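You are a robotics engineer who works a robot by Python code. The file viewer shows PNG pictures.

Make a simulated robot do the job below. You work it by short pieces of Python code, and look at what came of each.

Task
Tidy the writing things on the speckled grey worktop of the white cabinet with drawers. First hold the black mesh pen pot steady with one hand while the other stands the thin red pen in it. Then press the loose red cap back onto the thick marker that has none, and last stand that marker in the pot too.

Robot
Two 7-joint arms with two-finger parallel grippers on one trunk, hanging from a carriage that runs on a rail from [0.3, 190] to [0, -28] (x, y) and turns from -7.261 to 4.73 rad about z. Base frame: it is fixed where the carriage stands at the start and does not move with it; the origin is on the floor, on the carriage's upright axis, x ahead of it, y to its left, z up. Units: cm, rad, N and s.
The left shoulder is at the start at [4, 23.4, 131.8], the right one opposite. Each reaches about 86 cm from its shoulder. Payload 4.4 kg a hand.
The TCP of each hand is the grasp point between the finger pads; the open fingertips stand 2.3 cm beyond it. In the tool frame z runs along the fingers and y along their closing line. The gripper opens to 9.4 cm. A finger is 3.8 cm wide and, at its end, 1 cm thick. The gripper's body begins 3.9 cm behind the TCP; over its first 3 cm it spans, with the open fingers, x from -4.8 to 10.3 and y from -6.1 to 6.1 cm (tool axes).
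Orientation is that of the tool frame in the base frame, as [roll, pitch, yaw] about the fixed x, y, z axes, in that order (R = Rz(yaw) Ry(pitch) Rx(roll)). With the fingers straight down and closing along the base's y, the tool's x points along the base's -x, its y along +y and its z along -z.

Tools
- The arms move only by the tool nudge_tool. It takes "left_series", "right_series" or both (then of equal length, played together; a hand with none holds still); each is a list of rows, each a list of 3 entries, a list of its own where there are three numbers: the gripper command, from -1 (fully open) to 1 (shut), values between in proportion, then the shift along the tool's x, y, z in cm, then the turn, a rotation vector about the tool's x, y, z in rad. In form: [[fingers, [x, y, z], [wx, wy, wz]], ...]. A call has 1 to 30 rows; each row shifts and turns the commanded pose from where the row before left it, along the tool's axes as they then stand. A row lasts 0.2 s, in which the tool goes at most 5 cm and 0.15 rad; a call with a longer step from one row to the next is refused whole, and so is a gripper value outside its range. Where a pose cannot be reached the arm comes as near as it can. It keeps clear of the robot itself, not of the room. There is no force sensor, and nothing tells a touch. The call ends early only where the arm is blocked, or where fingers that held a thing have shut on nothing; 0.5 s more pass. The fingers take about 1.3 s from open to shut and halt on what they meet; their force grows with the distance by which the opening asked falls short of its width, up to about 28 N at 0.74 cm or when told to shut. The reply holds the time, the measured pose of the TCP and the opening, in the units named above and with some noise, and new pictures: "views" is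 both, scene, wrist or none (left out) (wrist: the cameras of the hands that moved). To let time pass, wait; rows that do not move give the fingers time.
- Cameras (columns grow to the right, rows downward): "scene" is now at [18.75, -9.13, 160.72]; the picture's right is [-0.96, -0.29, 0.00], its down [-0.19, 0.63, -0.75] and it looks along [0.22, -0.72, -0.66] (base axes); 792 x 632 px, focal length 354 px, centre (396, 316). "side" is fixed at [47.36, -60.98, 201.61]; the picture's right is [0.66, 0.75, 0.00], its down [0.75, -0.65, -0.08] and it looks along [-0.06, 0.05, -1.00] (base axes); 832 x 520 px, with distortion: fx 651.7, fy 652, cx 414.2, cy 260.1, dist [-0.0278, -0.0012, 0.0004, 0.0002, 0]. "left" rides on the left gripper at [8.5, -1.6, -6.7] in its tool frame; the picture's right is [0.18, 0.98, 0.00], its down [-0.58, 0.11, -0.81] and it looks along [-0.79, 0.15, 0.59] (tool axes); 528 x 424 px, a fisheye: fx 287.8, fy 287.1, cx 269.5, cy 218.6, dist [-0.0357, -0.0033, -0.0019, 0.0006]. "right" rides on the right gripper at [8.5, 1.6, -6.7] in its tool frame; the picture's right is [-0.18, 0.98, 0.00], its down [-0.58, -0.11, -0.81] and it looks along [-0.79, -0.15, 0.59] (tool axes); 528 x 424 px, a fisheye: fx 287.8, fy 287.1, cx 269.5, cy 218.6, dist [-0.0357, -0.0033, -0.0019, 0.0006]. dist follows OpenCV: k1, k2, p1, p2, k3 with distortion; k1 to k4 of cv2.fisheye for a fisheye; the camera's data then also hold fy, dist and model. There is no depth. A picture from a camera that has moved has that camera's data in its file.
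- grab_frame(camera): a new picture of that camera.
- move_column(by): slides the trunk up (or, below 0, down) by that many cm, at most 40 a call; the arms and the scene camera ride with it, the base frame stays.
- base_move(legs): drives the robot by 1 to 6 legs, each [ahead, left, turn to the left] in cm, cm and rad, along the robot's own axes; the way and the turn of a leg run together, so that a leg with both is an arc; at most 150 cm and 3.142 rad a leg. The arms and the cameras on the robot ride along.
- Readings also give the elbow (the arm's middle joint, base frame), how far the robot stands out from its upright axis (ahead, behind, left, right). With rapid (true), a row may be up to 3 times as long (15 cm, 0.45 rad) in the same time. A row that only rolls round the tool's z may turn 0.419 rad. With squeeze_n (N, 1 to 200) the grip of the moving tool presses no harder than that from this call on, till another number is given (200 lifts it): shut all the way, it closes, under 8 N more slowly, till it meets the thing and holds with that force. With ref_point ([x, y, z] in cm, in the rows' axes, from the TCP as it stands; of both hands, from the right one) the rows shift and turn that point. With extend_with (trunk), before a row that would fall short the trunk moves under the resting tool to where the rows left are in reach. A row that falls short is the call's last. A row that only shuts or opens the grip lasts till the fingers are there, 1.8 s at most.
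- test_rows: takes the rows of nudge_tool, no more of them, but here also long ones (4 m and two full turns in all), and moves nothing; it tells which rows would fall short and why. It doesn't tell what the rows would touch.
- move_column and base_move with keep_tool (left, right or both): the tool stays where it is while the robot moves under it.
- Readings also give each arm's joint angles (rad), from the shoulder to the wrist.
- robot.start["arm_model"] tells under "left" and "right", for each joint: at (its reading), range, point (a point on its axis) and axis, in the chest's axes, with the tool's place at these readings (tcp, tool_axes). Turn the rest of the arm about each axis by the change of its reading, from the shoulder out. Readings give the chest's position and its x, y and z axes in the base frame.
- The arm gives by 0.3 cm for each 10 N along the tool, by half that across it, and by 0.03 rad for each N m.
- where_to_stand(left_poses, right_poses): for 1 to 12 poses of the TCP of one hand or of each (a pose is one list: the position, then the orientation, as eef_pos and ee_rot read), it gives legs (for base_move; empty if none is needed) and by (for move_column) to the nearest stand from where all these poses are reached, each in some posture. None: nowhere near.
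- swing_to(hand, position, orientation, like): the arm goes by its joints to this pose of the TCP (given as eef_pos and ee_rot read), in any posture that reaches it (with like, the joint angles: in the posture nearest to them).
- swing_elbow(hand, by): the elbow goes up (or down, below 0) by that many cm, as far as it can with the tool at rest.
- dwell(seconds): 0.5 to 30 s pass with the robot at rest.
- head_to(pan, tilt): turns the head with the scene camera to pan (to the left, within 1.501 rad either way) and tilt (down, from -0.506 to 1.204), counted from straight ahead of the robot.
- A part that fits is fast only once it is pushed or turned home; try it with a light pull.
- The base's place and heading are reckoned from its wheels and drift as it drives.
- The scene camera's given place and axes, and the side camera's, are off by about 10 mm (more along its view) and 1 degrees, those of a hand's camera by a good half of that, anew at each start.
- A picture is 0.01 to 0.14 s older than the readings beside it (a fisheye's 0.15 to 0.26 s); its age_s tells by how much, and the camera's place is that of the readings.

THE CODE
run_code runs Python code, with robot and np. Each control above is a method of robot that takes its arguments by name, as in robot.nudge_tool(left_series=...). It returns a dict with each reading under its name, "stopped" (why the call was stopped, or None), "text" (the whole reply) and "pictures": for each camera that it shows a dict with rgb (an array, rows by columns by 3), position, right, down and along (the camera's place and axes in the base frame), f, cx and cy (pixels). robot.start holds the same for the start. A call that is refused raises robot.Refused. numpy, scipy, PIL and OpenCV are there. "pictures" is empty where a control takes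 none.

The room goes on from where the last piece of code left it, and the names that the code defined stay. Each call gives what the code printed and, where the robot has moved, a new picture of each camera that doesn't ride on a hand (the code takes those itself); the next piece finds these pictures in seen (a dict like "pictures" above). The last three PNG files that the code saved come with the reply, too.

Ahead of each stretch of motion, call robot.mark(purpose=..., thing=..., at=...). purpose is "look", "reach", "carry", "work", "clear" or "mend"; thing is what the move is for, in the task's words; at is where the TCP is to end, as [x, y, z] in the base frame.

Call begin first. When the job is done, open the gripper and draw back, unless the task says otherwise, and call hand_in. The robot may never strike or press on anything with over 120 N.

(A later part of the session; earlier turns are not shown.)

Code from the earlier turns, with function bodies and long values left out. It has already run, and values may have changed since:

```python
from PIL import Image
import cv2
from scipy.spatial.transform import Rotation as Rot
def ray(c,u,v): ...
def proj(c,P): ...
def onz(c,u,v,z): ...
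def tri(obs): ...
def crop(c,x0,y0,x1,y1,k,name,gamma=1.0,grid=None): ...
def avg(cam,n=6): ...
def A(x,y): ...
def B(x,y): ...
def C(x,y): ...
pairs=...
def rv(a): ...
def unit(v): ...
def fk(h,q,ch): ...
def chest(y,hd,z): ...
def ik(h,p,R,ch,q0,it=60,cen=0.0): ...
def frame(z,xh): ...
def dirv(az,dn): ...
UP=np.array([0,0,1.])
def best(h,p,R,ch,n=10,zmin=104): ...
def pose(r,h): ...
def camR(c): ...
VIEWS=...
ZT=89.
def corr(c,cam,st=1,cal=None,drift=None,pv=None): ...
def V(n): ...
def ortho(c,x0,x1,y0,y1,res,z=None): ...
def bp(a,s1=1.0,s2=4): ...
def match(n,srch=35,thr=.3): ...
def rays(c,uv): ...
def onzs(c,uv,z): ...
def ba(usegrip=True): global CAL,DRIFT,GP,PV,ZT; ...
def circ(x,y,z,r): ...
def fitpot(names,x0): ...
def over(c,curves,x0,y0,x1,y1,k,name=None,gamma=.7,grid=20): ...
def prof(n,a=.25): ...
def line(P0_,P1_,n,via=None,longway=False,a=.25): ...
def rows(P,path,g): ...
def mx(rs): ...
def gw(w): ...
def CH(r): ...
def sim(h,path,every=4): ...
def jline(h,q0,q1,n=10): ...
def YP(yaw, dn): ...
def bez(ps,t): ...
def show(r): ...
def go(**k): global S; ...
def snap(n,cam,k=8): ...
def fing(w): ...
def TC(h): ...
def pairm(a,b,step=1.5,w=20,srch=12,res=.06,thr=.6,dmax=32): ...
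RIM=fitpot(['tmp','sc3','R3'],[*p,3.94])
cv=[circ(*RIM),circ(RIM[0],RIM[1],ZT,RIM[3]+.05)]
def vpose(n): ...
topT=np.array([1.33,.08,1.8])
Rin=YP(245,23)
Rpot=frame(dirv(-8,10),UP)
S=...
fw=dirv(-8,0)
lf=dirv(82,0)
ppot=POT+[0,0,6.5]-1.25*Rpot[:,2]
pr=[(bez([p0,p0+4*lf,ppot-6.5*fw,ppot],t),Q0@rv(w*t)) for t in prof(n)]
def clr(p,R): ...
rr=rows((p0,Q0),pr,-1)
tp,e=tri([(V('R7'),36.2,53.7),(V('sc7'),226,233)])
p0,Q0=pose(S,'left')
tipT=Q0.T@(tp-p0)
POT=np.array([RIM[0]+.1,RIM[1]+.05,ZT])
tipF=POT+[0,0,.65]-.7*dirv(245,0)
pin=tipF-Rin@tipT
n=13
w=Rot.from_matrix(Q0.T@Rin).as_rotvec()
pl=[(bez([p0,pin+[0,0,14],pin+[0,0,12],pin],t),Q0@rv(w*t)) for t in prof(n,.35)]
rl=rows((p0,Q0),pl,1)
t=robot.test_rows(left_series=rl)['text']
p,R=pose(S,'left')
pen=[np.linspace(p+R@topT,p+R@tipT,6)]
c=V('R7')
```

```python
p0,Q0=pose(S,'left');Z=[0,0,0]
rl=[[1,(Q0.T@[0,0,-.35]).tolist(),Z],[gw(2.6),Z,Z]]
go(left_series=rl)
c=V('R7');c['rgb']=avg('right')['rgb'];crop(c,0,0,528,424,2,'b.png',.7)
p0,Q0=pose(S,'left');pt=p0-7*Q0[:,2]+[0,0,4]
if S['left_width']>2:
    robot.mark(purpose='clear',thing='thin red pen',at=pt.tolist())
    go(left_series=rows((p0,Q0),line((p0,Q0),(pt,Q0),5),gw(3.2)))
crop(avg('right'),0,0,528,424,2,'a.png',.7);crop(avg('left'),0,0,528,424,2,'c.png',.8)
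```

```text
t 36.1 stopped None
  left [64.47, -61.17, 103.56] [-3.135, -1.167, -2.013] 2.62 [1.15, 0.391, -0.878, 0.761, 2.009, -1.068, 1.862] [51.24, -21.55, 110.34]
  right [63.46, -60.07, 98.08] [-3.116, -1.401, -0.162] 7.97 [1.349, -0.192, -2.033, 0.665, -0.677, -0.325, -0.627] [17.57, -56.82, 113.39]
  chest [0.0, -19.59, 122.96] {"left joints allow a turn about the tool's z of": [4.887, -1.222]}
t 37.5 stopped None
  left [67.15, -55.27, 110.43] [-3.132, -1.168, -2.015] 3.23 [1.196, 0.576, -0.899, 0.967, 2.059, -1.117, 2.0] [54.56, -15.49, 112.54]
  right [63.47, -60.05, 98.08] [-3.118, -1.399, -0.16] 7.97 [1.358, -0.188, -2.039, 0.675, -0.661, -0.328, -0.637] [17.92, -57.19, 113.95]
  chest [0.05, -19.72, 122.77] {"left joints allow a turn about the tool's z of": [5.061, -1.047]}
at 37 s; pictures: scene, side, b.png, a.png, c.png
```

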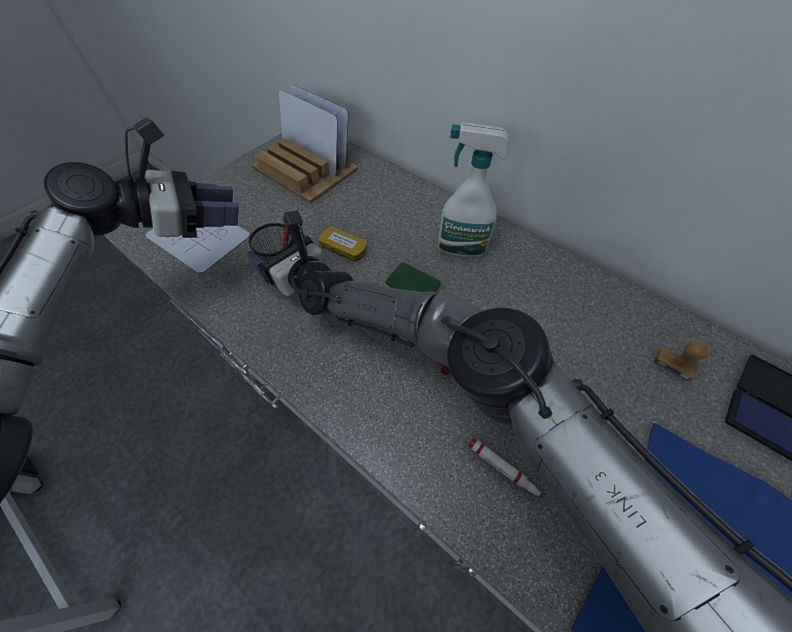

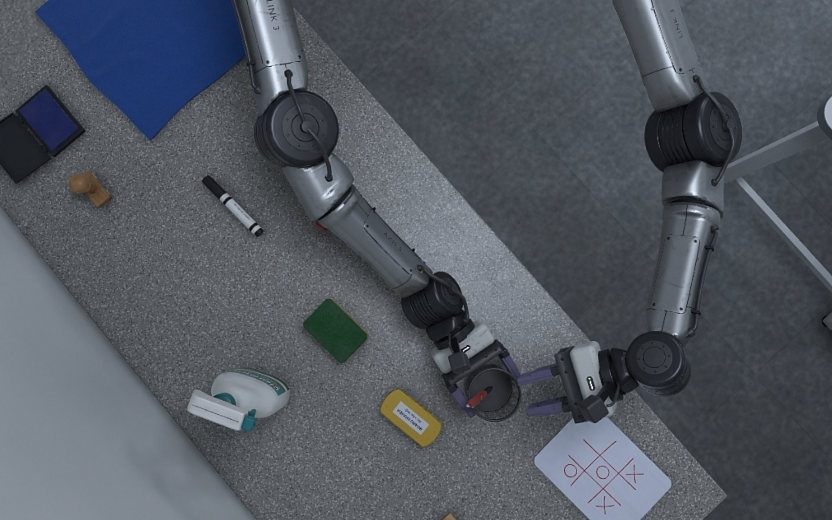

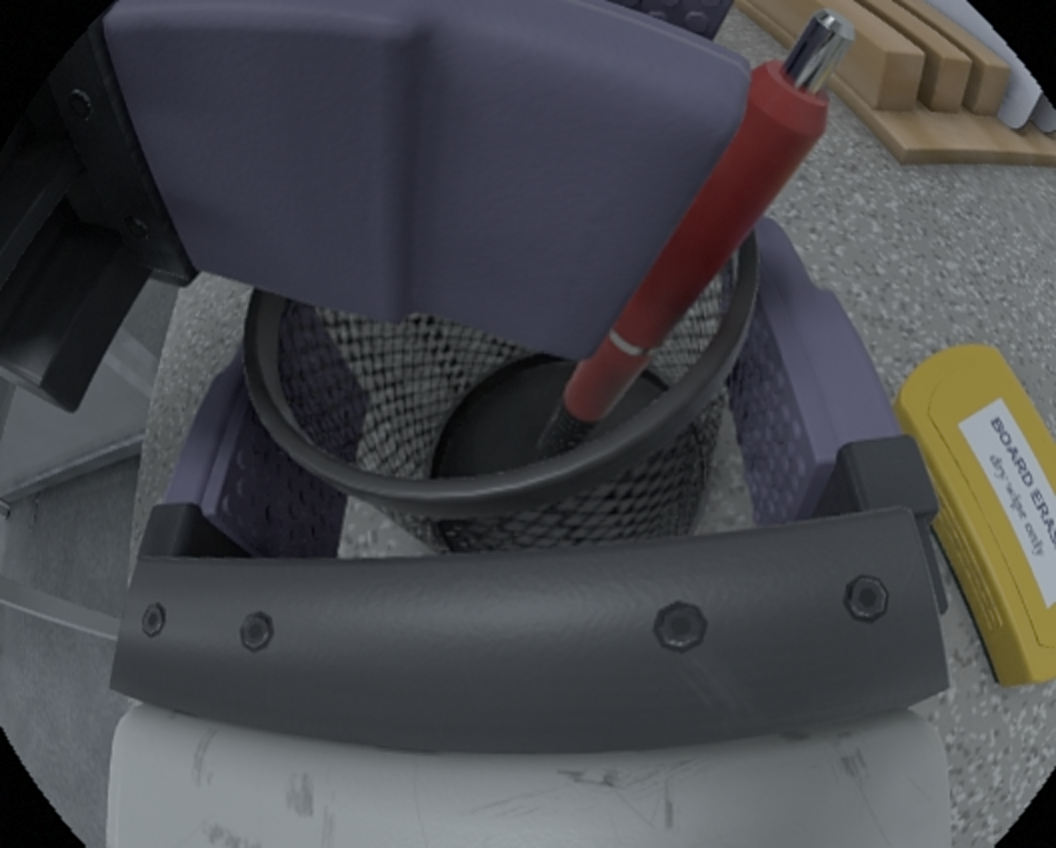

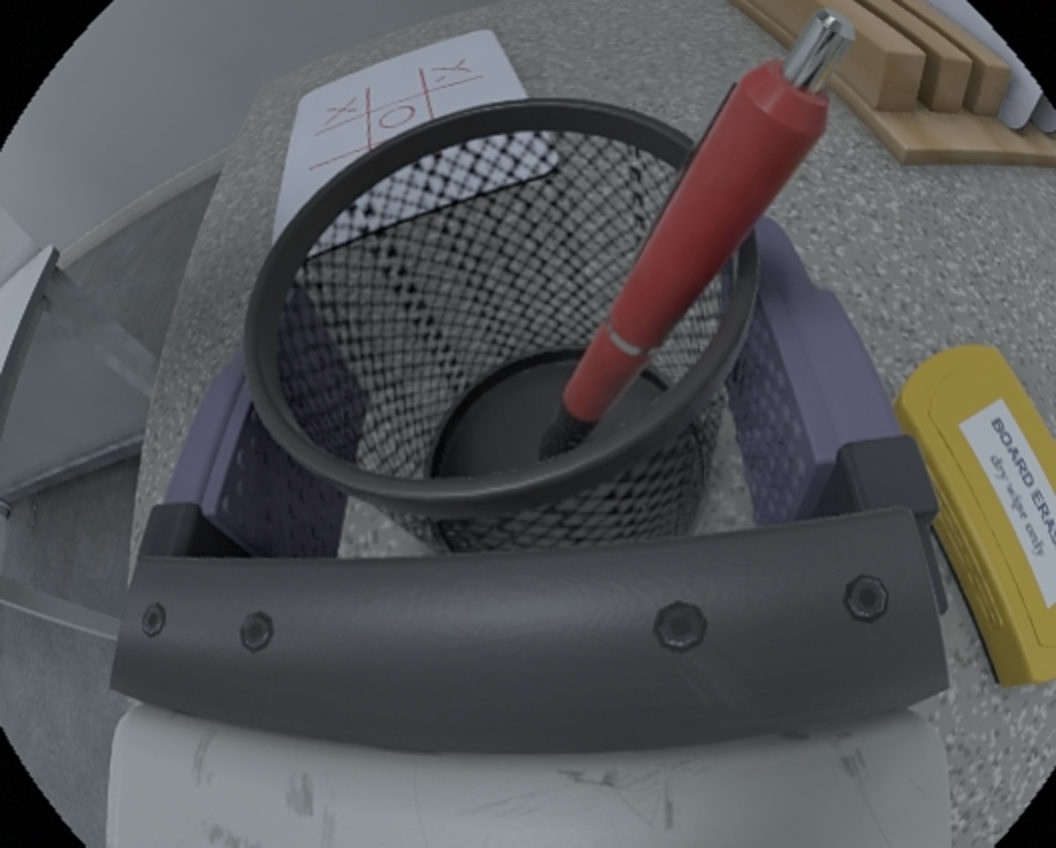

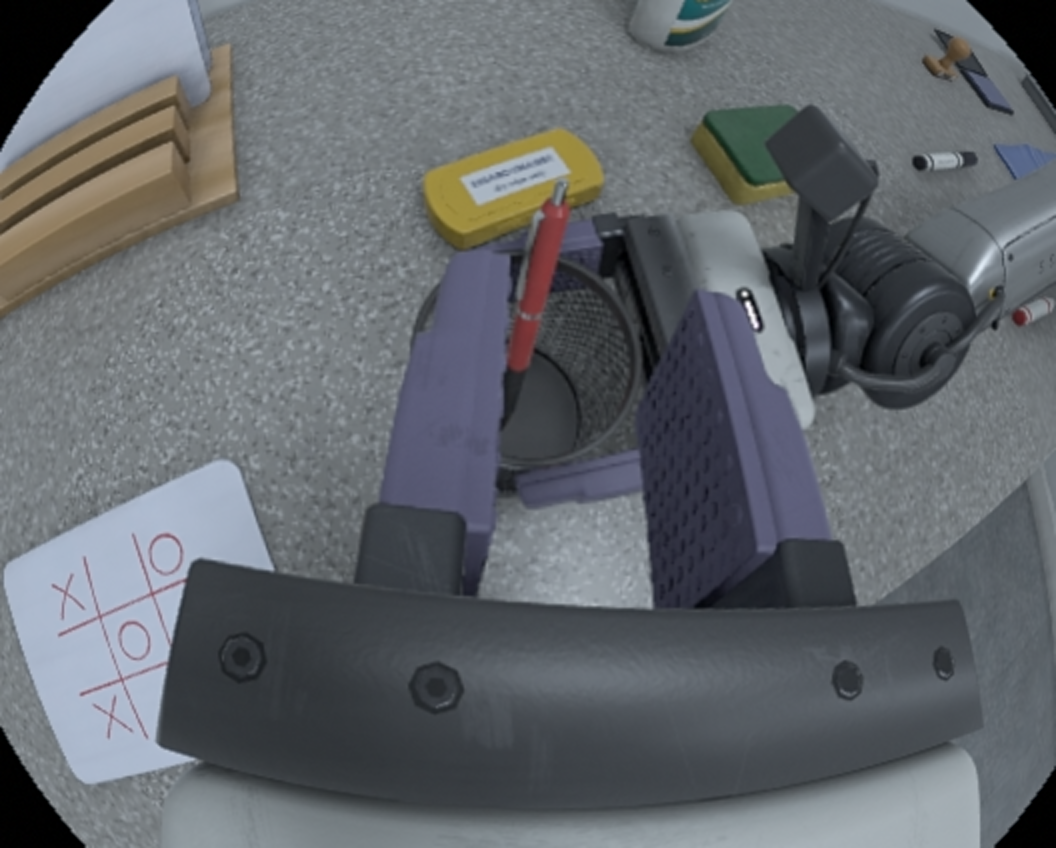

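```python
M={k:tri([(V('sc0'),*a),(V('sd'),*b)])[0] for k,(a,b) in pairs.items()};print(M)
capt=M['captop'];ims=[]
sc_=dict(VIEWS['sc7'][0])
for nme in ['L1','R0','R1','sd','sc0']:
    c=V(nme);u,v=proj(c,capt-[0,0,2.2])[0];u=int(u);v=max(int(v),18)
    a=over(c,[np.linspace(capt+[1.5,0,0],capt+[3,0,0],8),np.linspace(capt+[0,1.5,0],capt+[0,3,0],3)],u-18,v-18,u+18,v+18,10,gamma=.6,grid=None);ims.append(a)
Image.fromarray(np.hstack(ims)).save('a.png')
o=ortho(V('sd'),0,22,-77,-50,.025,ZT+.9)
for x in range(0,22): cv2.line(o,(x*40,0),(x*40,10),(255,255,0),1);cv2.putText(o,str(x),(x*40-4,24),0,.4,(255,255,0),1);cv2.line(o,(x*40,760),(x*40,780),(255,255,0),1)
Image.fromarray(np.clip(o*1.3,0,255).astype(np.uint8)).save('b.png')
```

```text
{'mtip': array([  3.804, -54.975,  92.003]), 'mend': array([ 15.835, -55.013,  91.994]), 'mring': array([  7.711, -54.994,  92.079]), 'captop': array([ 25.926, -62.934,  95.556]), 'bend': array([ 19.788, -72.179,  91.961]), 'bcap': array([  6.367, -73.072,  92.461]), 'pclick': array([ 65.214, -45.999,  91.828]), 'pgripend': array([ 72.971, -55.602,  91.819]), 'pgrip': array([ 70.886, -53.052,  92.016])}
at 37 s; pictures: a.png, b.png
```

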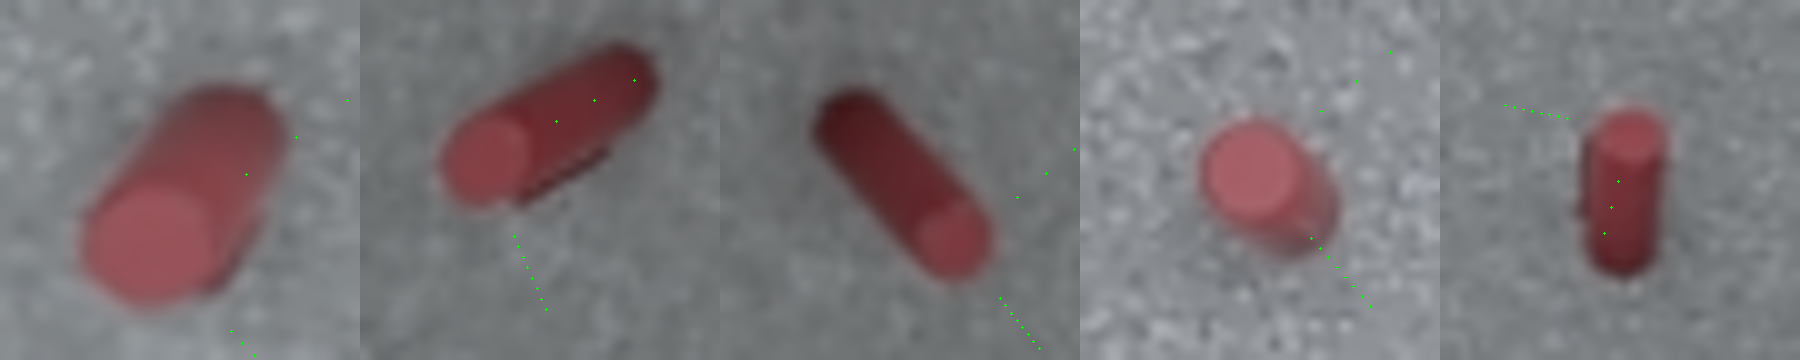

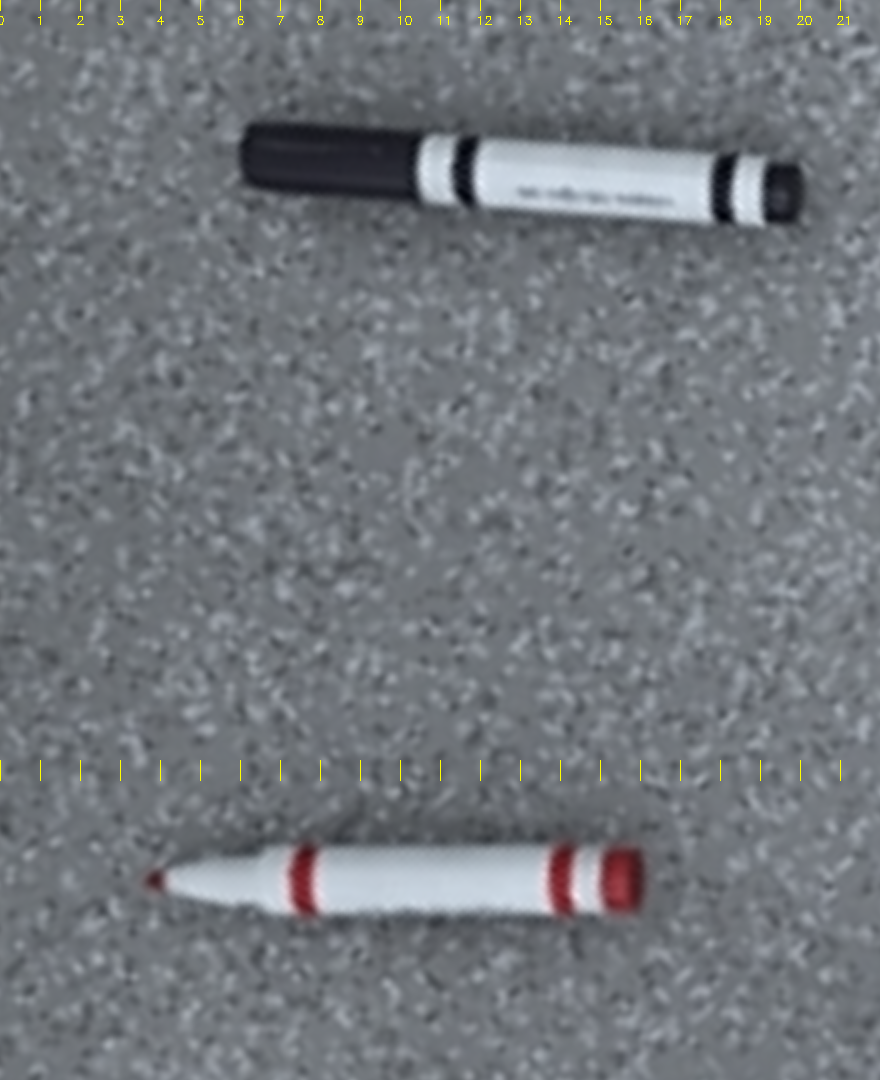

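```python
pmk=np.array([10.65,-55.0,ZT+2.3+.15]);Rmk=YP(180,90)
pcap=capt-[0,0,.3];Rcap=YP(198,90)
p0,Q0=pose(S,'right');n=30
ts=prof(n,.25);us=np.r_[np.zeros(4),prof(n-4,.12)]
pA=p0-8*fw+[0,0,.8]
pr0=line((p0,Q0),(pA,YP(-8,10)),4)
ts=prof(n,.2);us=prof(n,.12)
pr=[(bez([pA,pA-12*fw+[0,0,8],[22,-58,110],pmk+[0,0,8]],t),YP(*bez([[-8,10],[50,80],[180,90]],u))) for t,u in zip(ts,us)]
rr=rows(pr0[-1],pr,-1);print(mx(rr));sim('right',pr0+pr,3)
l0,QL0=pose(S,'left');vs=np.r_[np.zeros(6),prof(n-6,.3)]
pl=[(bez([l0,[52,-50,116],[34,-56,114],pcap+[0,0,8]],t),YP(*bez([[245,23.1],[198,90]],t))) for t in vs]
rl=rows((l0,QL0),pl,gw(4.5));print(mx(rl));sim('left',pl,5)
print([float(round(np.linalg.norm(a[0]-b[0]))) for a,b in zip(pl,pr)])
print(robot.test_rows(right_series=rows((p0,Q0),[pr0[-1]]+pr[1:],-1),left_series=rl)['text'])
```

```text
(np.float64(1.96), np.float64(0.159))
0 [ 1.4  -0.12 -2.05  0.85 -0.54 -0.41 -0.75] 0.0 0.28 [ 17. -60. 115.] [ 46. -58. 101.]
3 [ 1.46  0.07 -2.06  1.26 -0.4  -0.61 -0.93] 0.0 0.47 [ 12. -65. 117.] [ 40. -57. 102.]
6 [ 1.56  0.13 -2.09  1.35 -0.26 -0.43 -1.03] 0.0 0.47 [ 11. -67. 121.] [ 38. -59. 105.]
9 [ 1.77  0.16 -2.25  1.46 -0.11 -0.09 -1.09] 0.0 0.32 [ 10. -68. 128.] [ 36. -62. 111.]
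12 [ 1.94  0.19 -2.36  1.54 -0.16  0.25 -1.11] 0.0 0.21 [  8. -68. 134.] [ 34. -64. 115.]
15 [ 2.03  0.23 -2.38  1.61 -0.34  0.53 -1.16] 0.0 0.19 [  6. -68. 137.] [ 33. -65. 119.]
18 [ 2.08  0.29 -2.35  1.71 -0.56  0.75 -1.26] 0.0 0.21 [  3. -69. 139.] [ 30. -64. 121.]
21 [ 2.11  0.37 -2.32  1.87 -0.8   0.88 -1.39] 0.0 0.25 [  0. -70. 139.] [ 27. -62. 122.]
24 [ 2.12  0.46 -2.28  2.05 -1.06  0.97 -1.55] 0.0 0.29 [ -3. -71. 139.] [ 23. -59. 122.]
27 [ 2.09  0.56 -2.25  2.25 -1.33  1.03 -1.76] 0.0 0.27 [ -6. -73. 138.] [ 17. -57. 121.]
30 [ 2.03  0.67 -2.23  2.4  -1.56  1.08 -2.05] 0.0 0.11 [ -9. -74. 135.] [ 13. -56. 119.]
33 [ 1.96  0.73 -2.2   2.46 -1.67  1.12 -2.27] 0.0 0.05 [-11. -75. 132.] [ 11. -55. 118.]
(np.float64(2.55), np.float64(0.076))
0 [ 1.2   0.58 -0.9   0.97  2.06 -1.12  2.01] 0.0 0.81 [ 55. -15. 113.] [ 73. -42. 117.]
5 [ 1.19  0.57 -0.88  0.97  2.05 -1.12  2.01] 0.0 0.82 [ 54. -15. 112.] [ 73. -42. 117.]
10 [ 1.22  0.66 -0.97  1.25  1.96 -1.16  2.21] 0.0 0.79 [ 55. -13. 114.] [ 68. -42. 121.]
15 [ 1.36  0.64 -1.16  1.57  1.82 -1.29  2.47] 0.0 0.53 [ 56. -14. 117.] [ 56. -46. 126.]
20 [ 1.49  0.41 -1.36  1.65  1.71 -1.41  2.61] 0.0 0.39 [ 53. -23. 121.] [ 42. -53. 126.]
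25 [ 1.56  0.11 -1.57  1.51  1.61 -1.48  2.59] 0.0 0.42 [ 47. -32. 122.] [ 30. -60. 122.]
29 [ 1.56 -0.01 -1.66  1.42  1.58 -1.48  2.54] 0.0 0.39 [ 43. -35. 122.] [ 26. -63. 119.]
[17.0, 17.0, 17.0, 18.0, 19.0, 20.0, 20.0, 21.0, 22.0, 22.0, 22.0, 22.0, 21.0, 21.0, 20.0, 19.0, 19.0, 18.0, 18.0, 17.0, 16.0, 16.0, 16.0, 16.0, 16.0, 16.0, 17.0, 17.0, 17.0, 17.0]
every row is in reach
at 37 s; pictures: scene, side
```

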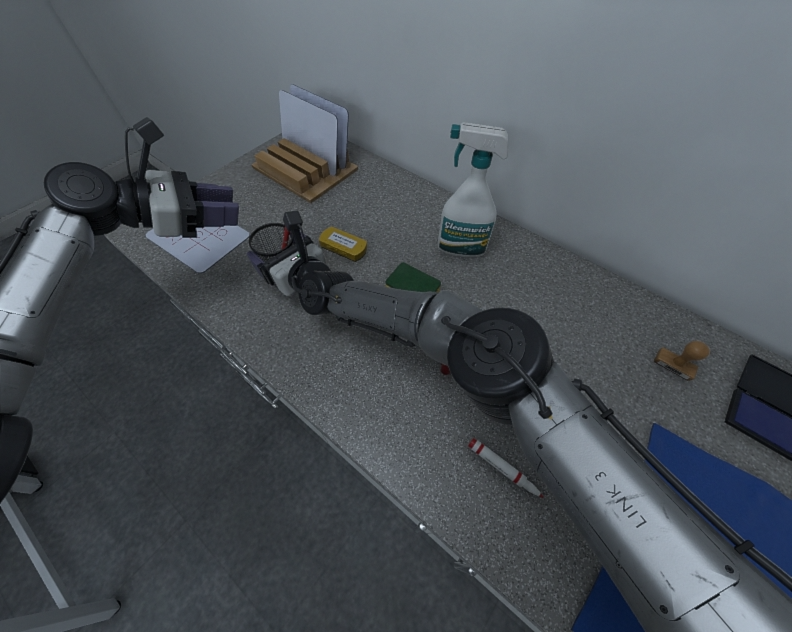

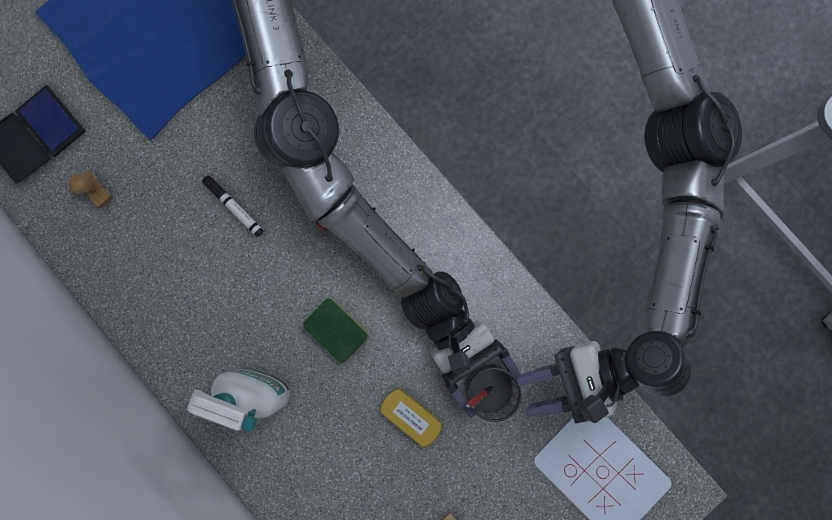

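```python
def sph(h,p,R,w=3):
    y=1.6 if h=='right' else -1.6
    L=[(0,w/2+.6,.5,2.3),(0,-w/2-.6,.5,2.3),(0,3,-5.8,3.3),(0,-3,-5.8,3.3),(0,2.5,-8,3.8),(0,-2.5,-8,3.8),(-3.5,0,-8,2.5),(9,y,-7.3,2.8),(0,0,-16.2,6.5)]
    L=np.array(L);return p+L[:,:3]@R.T,L[:,3]
def gap(l,r,wl=4,wr=4):
    a,ra=sph('left',*l,wl);b,rb=sph('right',*r,wr);return float(round((np.linalg.norm(a[:,None]-b[None],axis=2)-ra[:,None]-rb[None]).min(),1))
pA=p0-9*fw+[0,0,1.2]
pr0=line((p0,Q0),(pA,YP(-8,10)),5)
ts=prof(n,.25);us=prof(n,.1)
pr=[(bez([pA,pA-12*fw+[0,0,8],[22,-58,109],pmk+[1.5,0,6.5]],t),YP(*bez([[-8,10],[62,78],[180,90]],u))) for t,u in zip(ts,us)]
rr=rows(pr0[-1],pr,np.r_[[-1]*10,[gw(4.5)]*20]);print(mx(rr))
vs=np.r_[np.zeros(12),prof(n-12,.25)]
pl=[(bez([l0,[52,-50,116],[37,-56,113],pcap+[3,0,7.5]],t),YP(*bez([[245,23.1],[198,90]],t))) if t>0 else (l0,QL0) for t in vs]
rl=rows((l0,QL0),pl,np.r_[[gw(3.2)]*14,[gw(5)]*16]);print(mx(rl))
g=[gap(a,b) for a,b in zip(pl,pr)];print(g)
assert min(g)>2 and mx(rr)[1]<.15
robot.mark(purpose='clear',thing='black mesh pen pot',at=pA.tolist())
go(right_series=[[-1,Z,Z]]+rows((p0,Q0),pr0,-1))
t=robot.test_rows(right_series=rr,left_series=rl)['text'];print(t)
crop(avg('right'),0,0,528,424,2,'c.png',.7)
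if 'short' not in t and S['stopped'] is None:
    robot.mark(purpose='reach',thing='thick marker without cap and loose red cap',at=pmk.tolist())
    go(right_series=rr,left_series=rl)
    crop(snap('L8','left'),0,0,528,424,2,'a.png',0.8);crop(snap('R8','right'),0,0,528,424,2,'b.png',0.7)
```

```text
(np.float64(1.95), np.float64(0.144))
(np.float64(3.06), np.float64(0.097))
[10.0, 10.2, 10.6, 11.2, 11.7, 12.2, 13.0, 13.9, 14.9, 16.0, 17.4, 18.9, 19.8, 20.2, 20.1, 19.6, 18.4, 17.0, 15.8, 14.1, 11.8, 9.8, 8.2, 7.0, 6.1, 5.6, 5.7, 6.2, 5.9, 5.8]
t 39.6 stopped None
  left [67.04, -55.23, 110.39] [-3.134, -1.168, -2.014] 3.23 [1.194, 0.576, -0.899, 0.965, 2.059, -1.117, 1.997] [54.46, -15.41, 112.67]
  right [54.49, -58.87, 99.04] [3.122, -1.396, -0.12] 9.37 [1.529, 0.061, -2.164, 1.319, -0.398, -0.672, -0.829] [12.48, -65.55, 119.63]
  chest [-0.09, -19.7, 122.93] {"right joints allow a turn about the tool's z of": [4.712, -2.618]}
every row is in reach
t 46.0 stopped None
  left [29.16, -62.83, 102.94] [3.135, -0.002, -2.827] 5.04 [1.487, 0.031, -1.567, 1.388, 1.494, -1.559, 2.464] [44.02, -34.26, 119.71]
  right [12.07, -55.02, 99.94] [-3.135, -0.005, 3.139] 4.58 [1.885, 0.689, -2.182, 2.41, -1.712, 1.127, -2.253] [-8.7, -75.31, 130.57]
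  chest [-0.1, -19.71, 122.98] {"left joints allow a turn about the tool's z of": [5.411, -0.524], "right joints allow a turn about the tool's z of": [5.236, -0.698]}
at 46 s; pictures: scene, side, c.png, a.png, b.png
```

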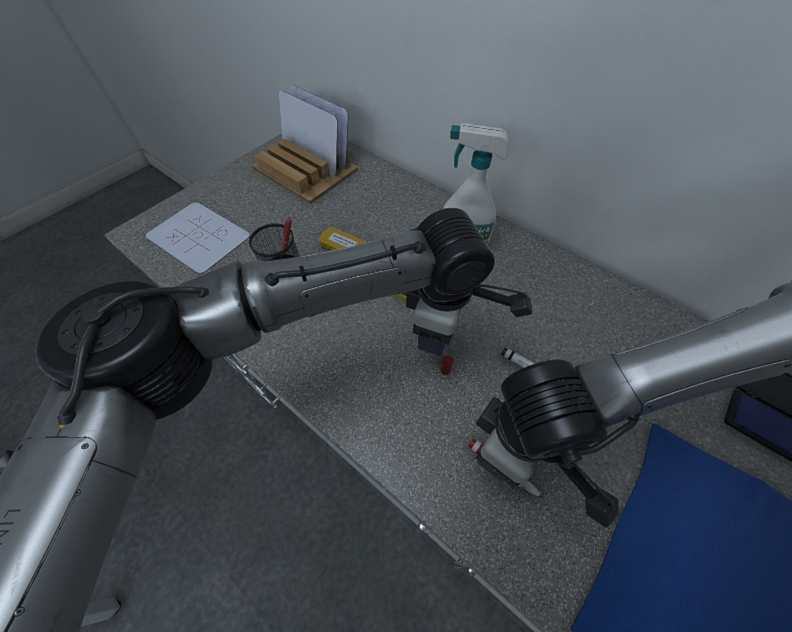

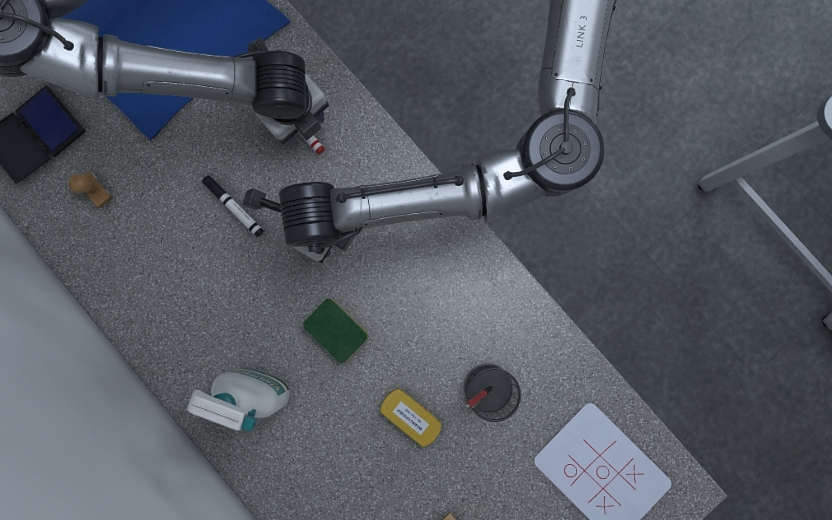

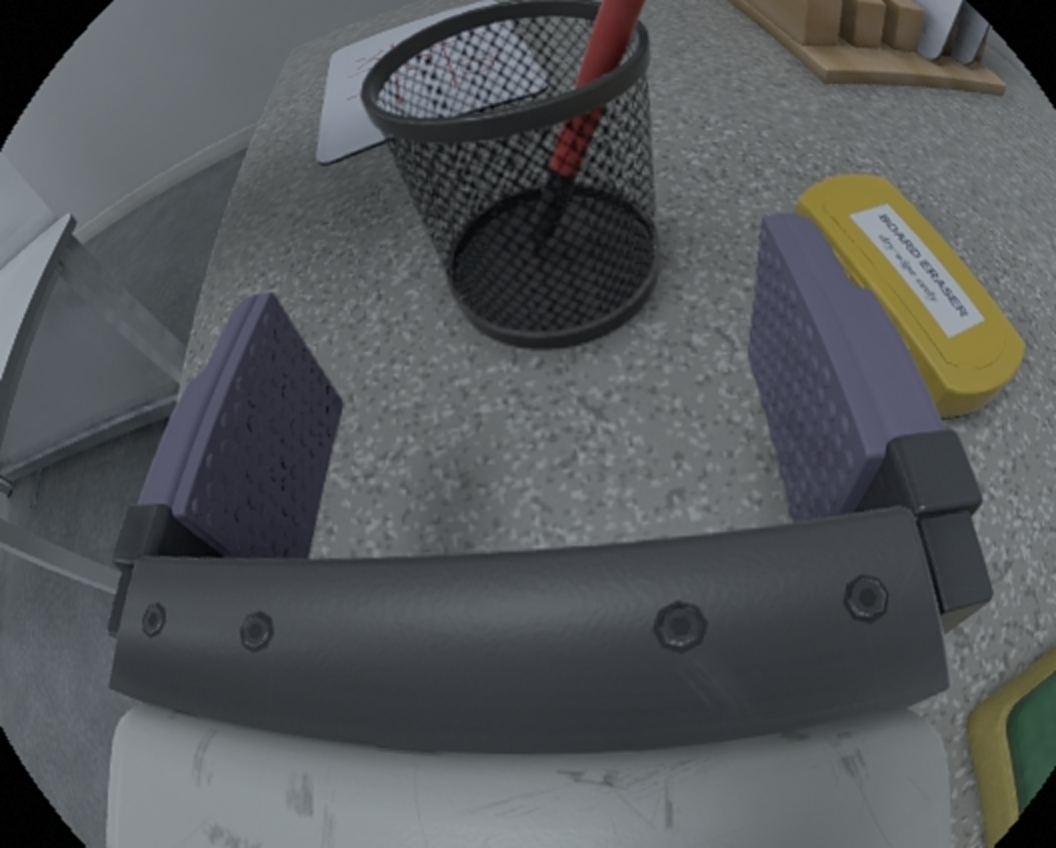

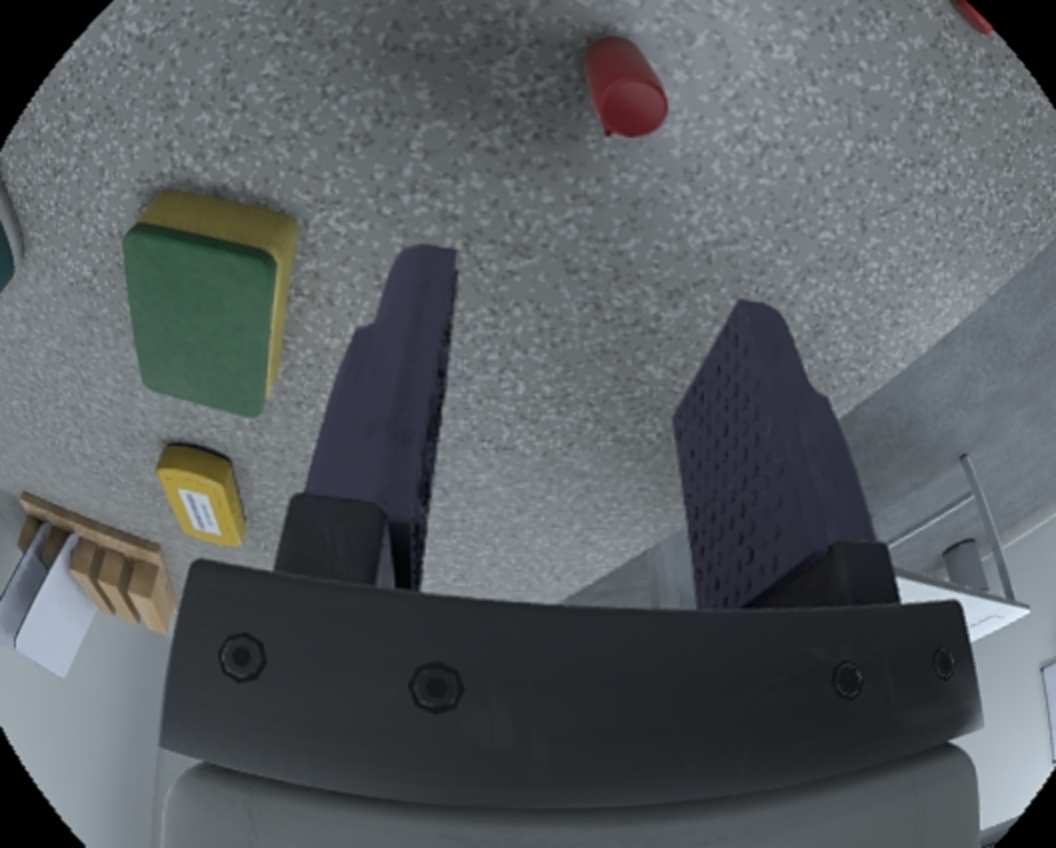

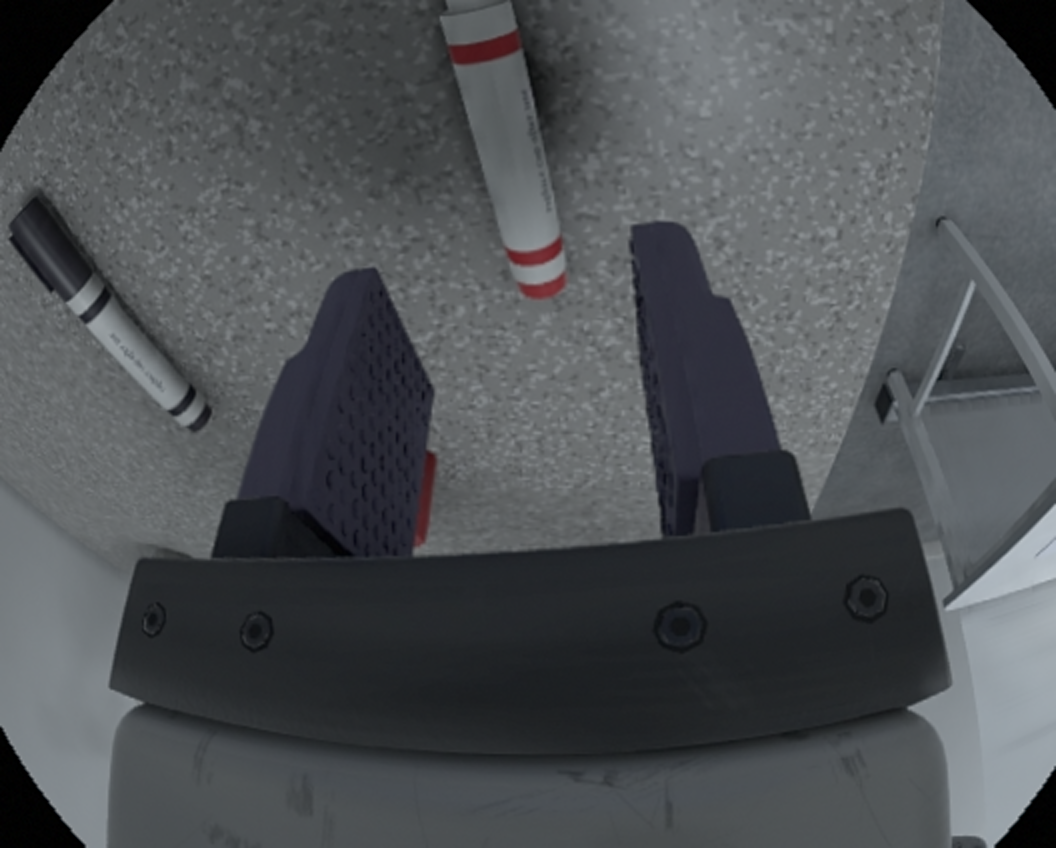

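```python
for a,b in [('L1','L8'),('L1','R8'),('R1','R8'),('R1','L8'),('L8','R8'),('R0','L8')]: pairm(a,b,dmax=60,step=2.)
ba()
print(vpose('L8')[0],pose(S,'left')[0],vpose('R8')[0],pose(S,'right')[0])
def ring(c,ax,r,n=40):
    ax=unit(ax);a=unit(np.cross(ax,[.3,.5,.81]));b=np.cross(ax,a);t=np.linspace(0,2*np.pi,n,endpoint=False)
    return np.array(c)+r*(np.outer(np.cos(t),a)+np.outer(np.sin(t),b))
capt,e=tri([(V('L8'),316.5,53.5),(V('sd'),*B(847,852)),(V('sc0'),*A(920,325))]);print(capt,e)
over(V('L8'),[ring(capt,UP,.8),ring([capt[0],capt[1],ZT],UP,.9),[capt+1.15*dirv(a,0)-[0,0,.4] for a in(0,20,40)]],275,5,355,85,12,'a.png',grid=10)
ax=np.array([1.,0,0])
over(V('R8'),[ring([x,-55,ZT+.87],ax,.87) for x in(6.5,7.3,7.9,13.8,14.3,15.1,16.05)],190,0,310,160,7,'b.png',grid=10)
crop(V('R8'),0,85,120,225,8,'c.png',.6,10)
```

```text
L1 L8 177 [-0.433 -0.181]
L1 R8 79 [ 0.113 -0.186]
R1 R8 126 [ 0.118 -0.175]
R1 L8 100 [-0.299 -0.3  ]
L8 R8 37 [0.37  0.118]
R0 L8 154 [-0.422 -0.182]
sd sc0 151 med cm 0.008 | sd L0 11 med cm 0.016 | sd R0 91 med cm 0.011 | sd sc1 129 med cm 0.006 | sd L1 118 med cm 0.015 | sd R1 116 med cm 0.012 | sd L2 17 med cm 0.013 | sd R2 32 med cm 0.008 | sd L3 5 med cm 0.012 | sd R3 17 med cm 0.008 | sd sc3 137 med cm 0.006 | sd sc7 138 med cm 0.006 | L2 L3 50 med cm 0.005 | R2 R3 80 med cm 0.006 | L2 R2 85 med cm 0.005 | L1 L2 52 med cm 0.011 | L1 R2 88 med cm 0.01 | sc1 L2 47 med cm 0.007 | sc1 R2 42 med cm 0.007 | R0 L3 28 med cm 0.015 | L3 L4 120 med cm 0.002 | L2 L4 109 med cm 0.003 | R3 R7 73 med cm 0.005 | R2 R7 62 med cm 0.01 | L1 L8 120 med cm 0.018 | L1 R8 79 med cm 0.009 | R1 R8 120 med cm 0.009 | R1 L8 100 med cm 0.014 | L8 R8 37 med cm 0.008 | R0 L8 120 med cm 0.01 | g 2.3 g 1.9 g 1.1 g 0.6 
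ZT 91.09999113416511 0.08098090764917593 drift [-0.05  -0.028  0.   ] cost 440.50981307359984
side [ 0.404  0.482 -0.525  0.001 -0.005  0.003] [0.084 0.091 0.121 0.001 0.001 0.001]
scene [-0.339 -0.531  0.834  0.014  0.016  0.015] [0.075 0.066 0.112 0.001 0.001 0.001]
left [-0.701 -0.246  1.052 -0.003 -0.007 -0.007] [0.019 0.041 0.088 0.001 0.001 0.001]
right [ 0.369  0.241  0.897 -0.01   0.002 -0.005] [0.016 0.042 0.09  0.001 0.001 0.001]
[[ 1.839  4.857  2.254]
 [-1.843  4.856  2.255]
 [ 1.846  4.866 -2.95 ]]
[ 29.233 -62.755 103.003] [ 29.16 -62.83 102.94] [ 12.137 -54.818  99.898] [ 12.07 -55.02  99.94]
[ 25.911 -62.977  95.499] [0.03, 0.01, 0.04]
at 46 s; pictures: a.png, b.png, c.png
```

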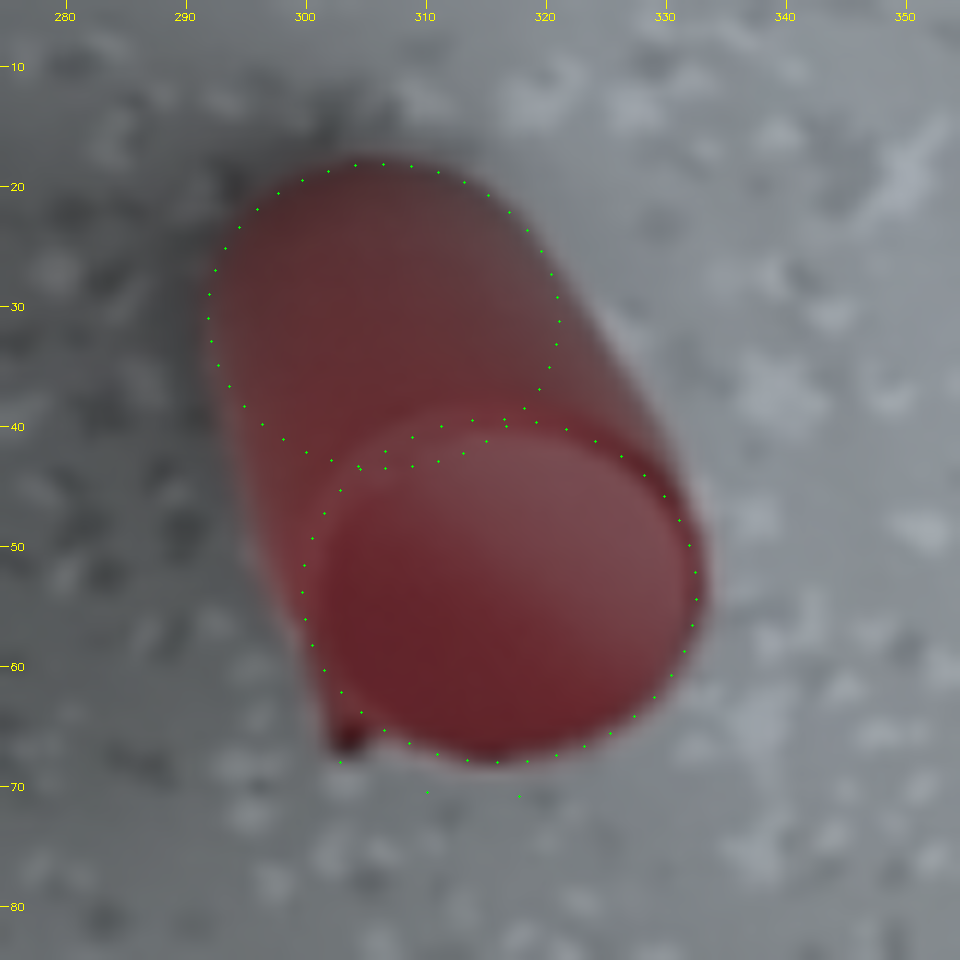

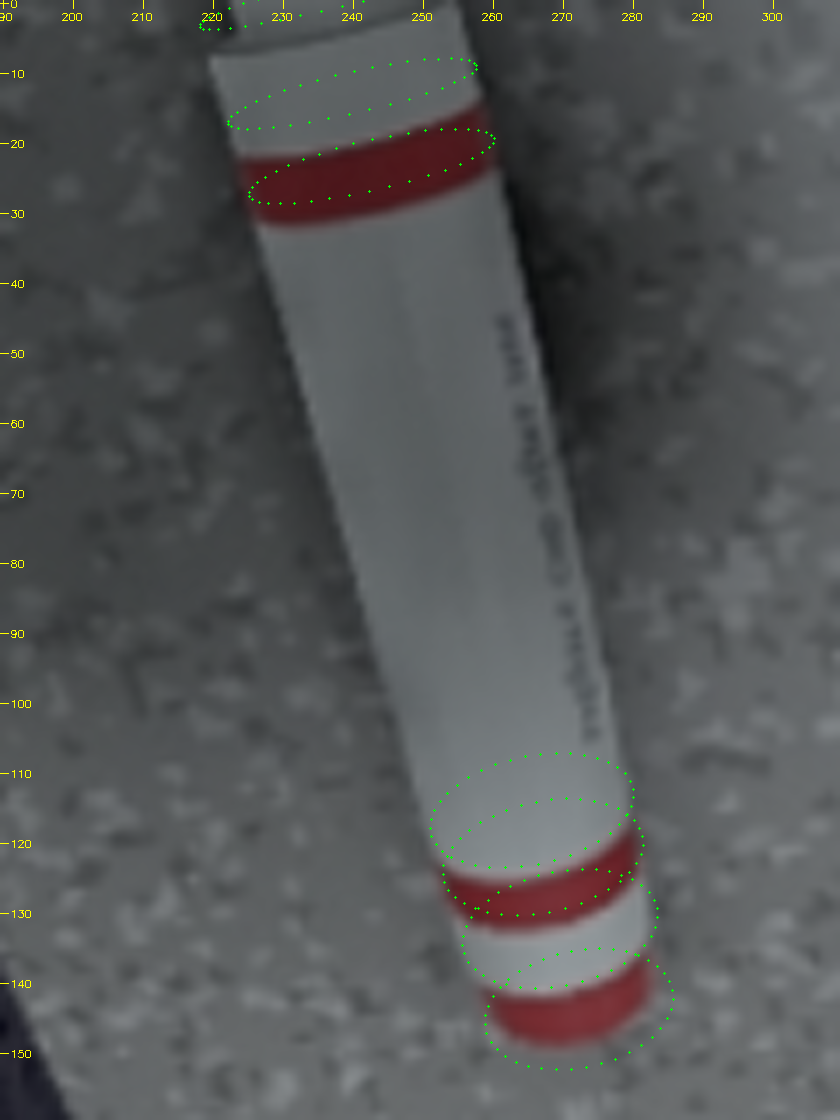

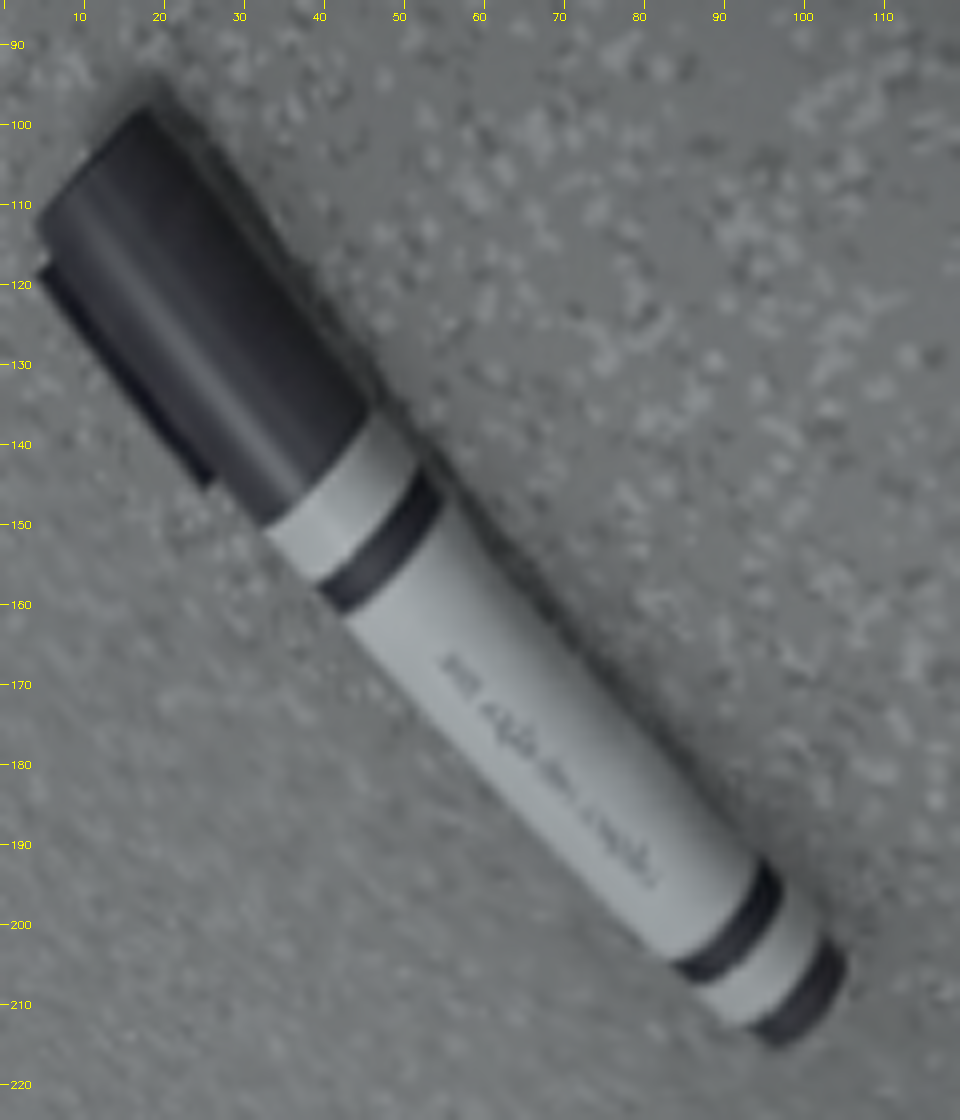

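```python
pmk=np.array([10.75,-55.02,ZT+2.3+.15]);Rmk=YP(179.7,90)
pcap=capt-[0,0,.35];Rcap=YP(187,90)
PL,PR=vpose('L8'),vpose('R8');n=9
pl=line(PL,(pcap,Rcap),n,via=pcap+[0,0,6.5],a=.35);pr=line(PR,(pmk,Rmk),n,via=pmk+[0,0,4],a=.35)
rl=rows(PL,pl,gw(3.6));rr=rows(PR,pr,gw(3.6));print([gap(a,b) for a,b in zip(pl,pr)])
t=robot.test_rows(right_series=rr,left_series=rl)['text'];print(t);assert 'short' not in t
robot.mark(purpose='reach',thing='loose red cap and thick marker',at=pcap.tolist())
go(right_series=rr,left_series=rl)
snap('L9','left');snap('R9','right')
for a,b in [('L8','L9'),('R8','R9')]: pairm(a,b,step=1.)
ba()
PL,PR=vpose('L9'),vpose('R9')
print('cap top in L',PL[1].T@(capt-PL[0]),'up',PL[1].T@UP)
print('shoulder in R',PR[1].T@([6.7,-55.0,ZT+.87]-PR[0]),PR[1].T@([14.4,-55.04,ZT+.87]-PR[0]),'up',PR[1].T@UP,'tip over table',PR[0][2]-2.3-ZT)
over(V('L9'),[ring(capt,UP,.8),ring([capt[0],capt[1],ZT],UP,.9)],0,0,528,424,2,'a.png',.8)
over(V('R9'),[ring([x,-55.01,ZT+.87],ax,.87) for x in(6.7,7.55,8.1,13.95,14.45)],0,0,528,424,2,'b.png')
```

```text
[6.0, 5.8, 5.4, 5.0, 4.7, 4.5, 4.2, 3.9, 3.8]
every row is in reach
t 48.3 stopped None
  left [25.82, -63.12, 95.02] [3.14, 0.002, -3.019] 3.61 [1.375, -0.031, -1.646, 1.354, 1.393, -1.466, 2.318] [42.12, -35.24, 115.17]
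  right [10.8, -55.05, 93.59] [-3.139, 0.001, 3.139] 3.69 [1.696, 0.719, -2.204, 2.379, -1.925, 1.129, -2.224] [-9.17, -76.13, 124.42]
  chest [-0.08, -19.78, 122.77] {"left joints allow a turn about the tool's z of": [5.236, -0.698], "right joints allow a turn about the tool's z of": [5.411, -0.873]}
L8 L9 259 [0.277 0.088]
R8 R9 168 [ 0.06  -0.243]
sd sc0 151 med cm 0.007 | sd L0 11 med cm 0.016 | sd R0 91 med cm 0.011 | sd sc1 129 med cm 0.006 | sd L1 118 med cm 0.015 | sd R1 116 med cm 0.012 | sd L2 17 med cm 0.013 | sd R2 32 med cm 0.008 | sd L3 5 med cm 0.012 | sd R3 17 med cm 0.008 | sd sc3 137 med cm 0.006 | sd sc7 138 med cm 0.005 | L2 L3 50 med cm 0.005 | R2 R3 80 med cm 0.006 | L2 R2 85 med cm 0.005 | L1 L2 52 med cm 0.011 | L1 R2 88 med cm 0.01 | sc1 L2 47 med cm 0.007 | sc1 R2 42 med cm 0.007 | R0 L3 28 med cm 0.015 | L3 L4 120 med cm 0.002 | L2 L4 109 med cm 0.003 | R3 R7 73 med cm 0.005 | R2 R7 62 med cm 0.009 | L1 L8 120 med cm 0.018 | L1 R8 79 med cm 0.009 | R1 R8 120 med cm 0.009 | R1 L8 100 med cm 0.014 | L8 R8 37 med cm 0.008 | R0 L8 120 med cm 0.01 | L8 L9 120 med cm 0.004 | R8 R9 120 med cm 0.003 | g 2.3 g 1.9 g 1.2 g 0.6 
ZT 91.10447709581511 0.07672692407047509 drift [-0.052 -0.049  0.   ] cost 453.3148264454575
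side [ 0.402  0.502 -0.504  0.001 -0.005  0.002] [0.083 0.088 0.117 0.001 0.001 0.001]
scene [-0.332 -0.547  0.859  0.014  0.016  0.015] [0.074 0.065 0.108 0.001 0.001 0.001]
left [-0.703 -0.259  1.074 -0.003 -0.007 -0.007] [0.018 0.041 0.083 0.001 0.001 0.001]
right [ 0.37   0.229  0.918 -0.01   0.002 -0.006] [0.016 0.041 0.085 0.001 0.001 0.001]
[[ 1.836  4.852  2.266]
 [-1.84   4.851  2.267]
 [ 1.841  4.863 -2.93 ]]
cap top in L [-0.085  0.048 -0.461] up [-0.003  0.003 -1.   ]
shoulder in R [4.158 0.02  1.562] [-3.542 -0.009  1.565] up [-0.    -0.002 -1.   ] tip over table 0.1334524938534969
at 48 s; pictures: scene, side, a.png, b.png
```

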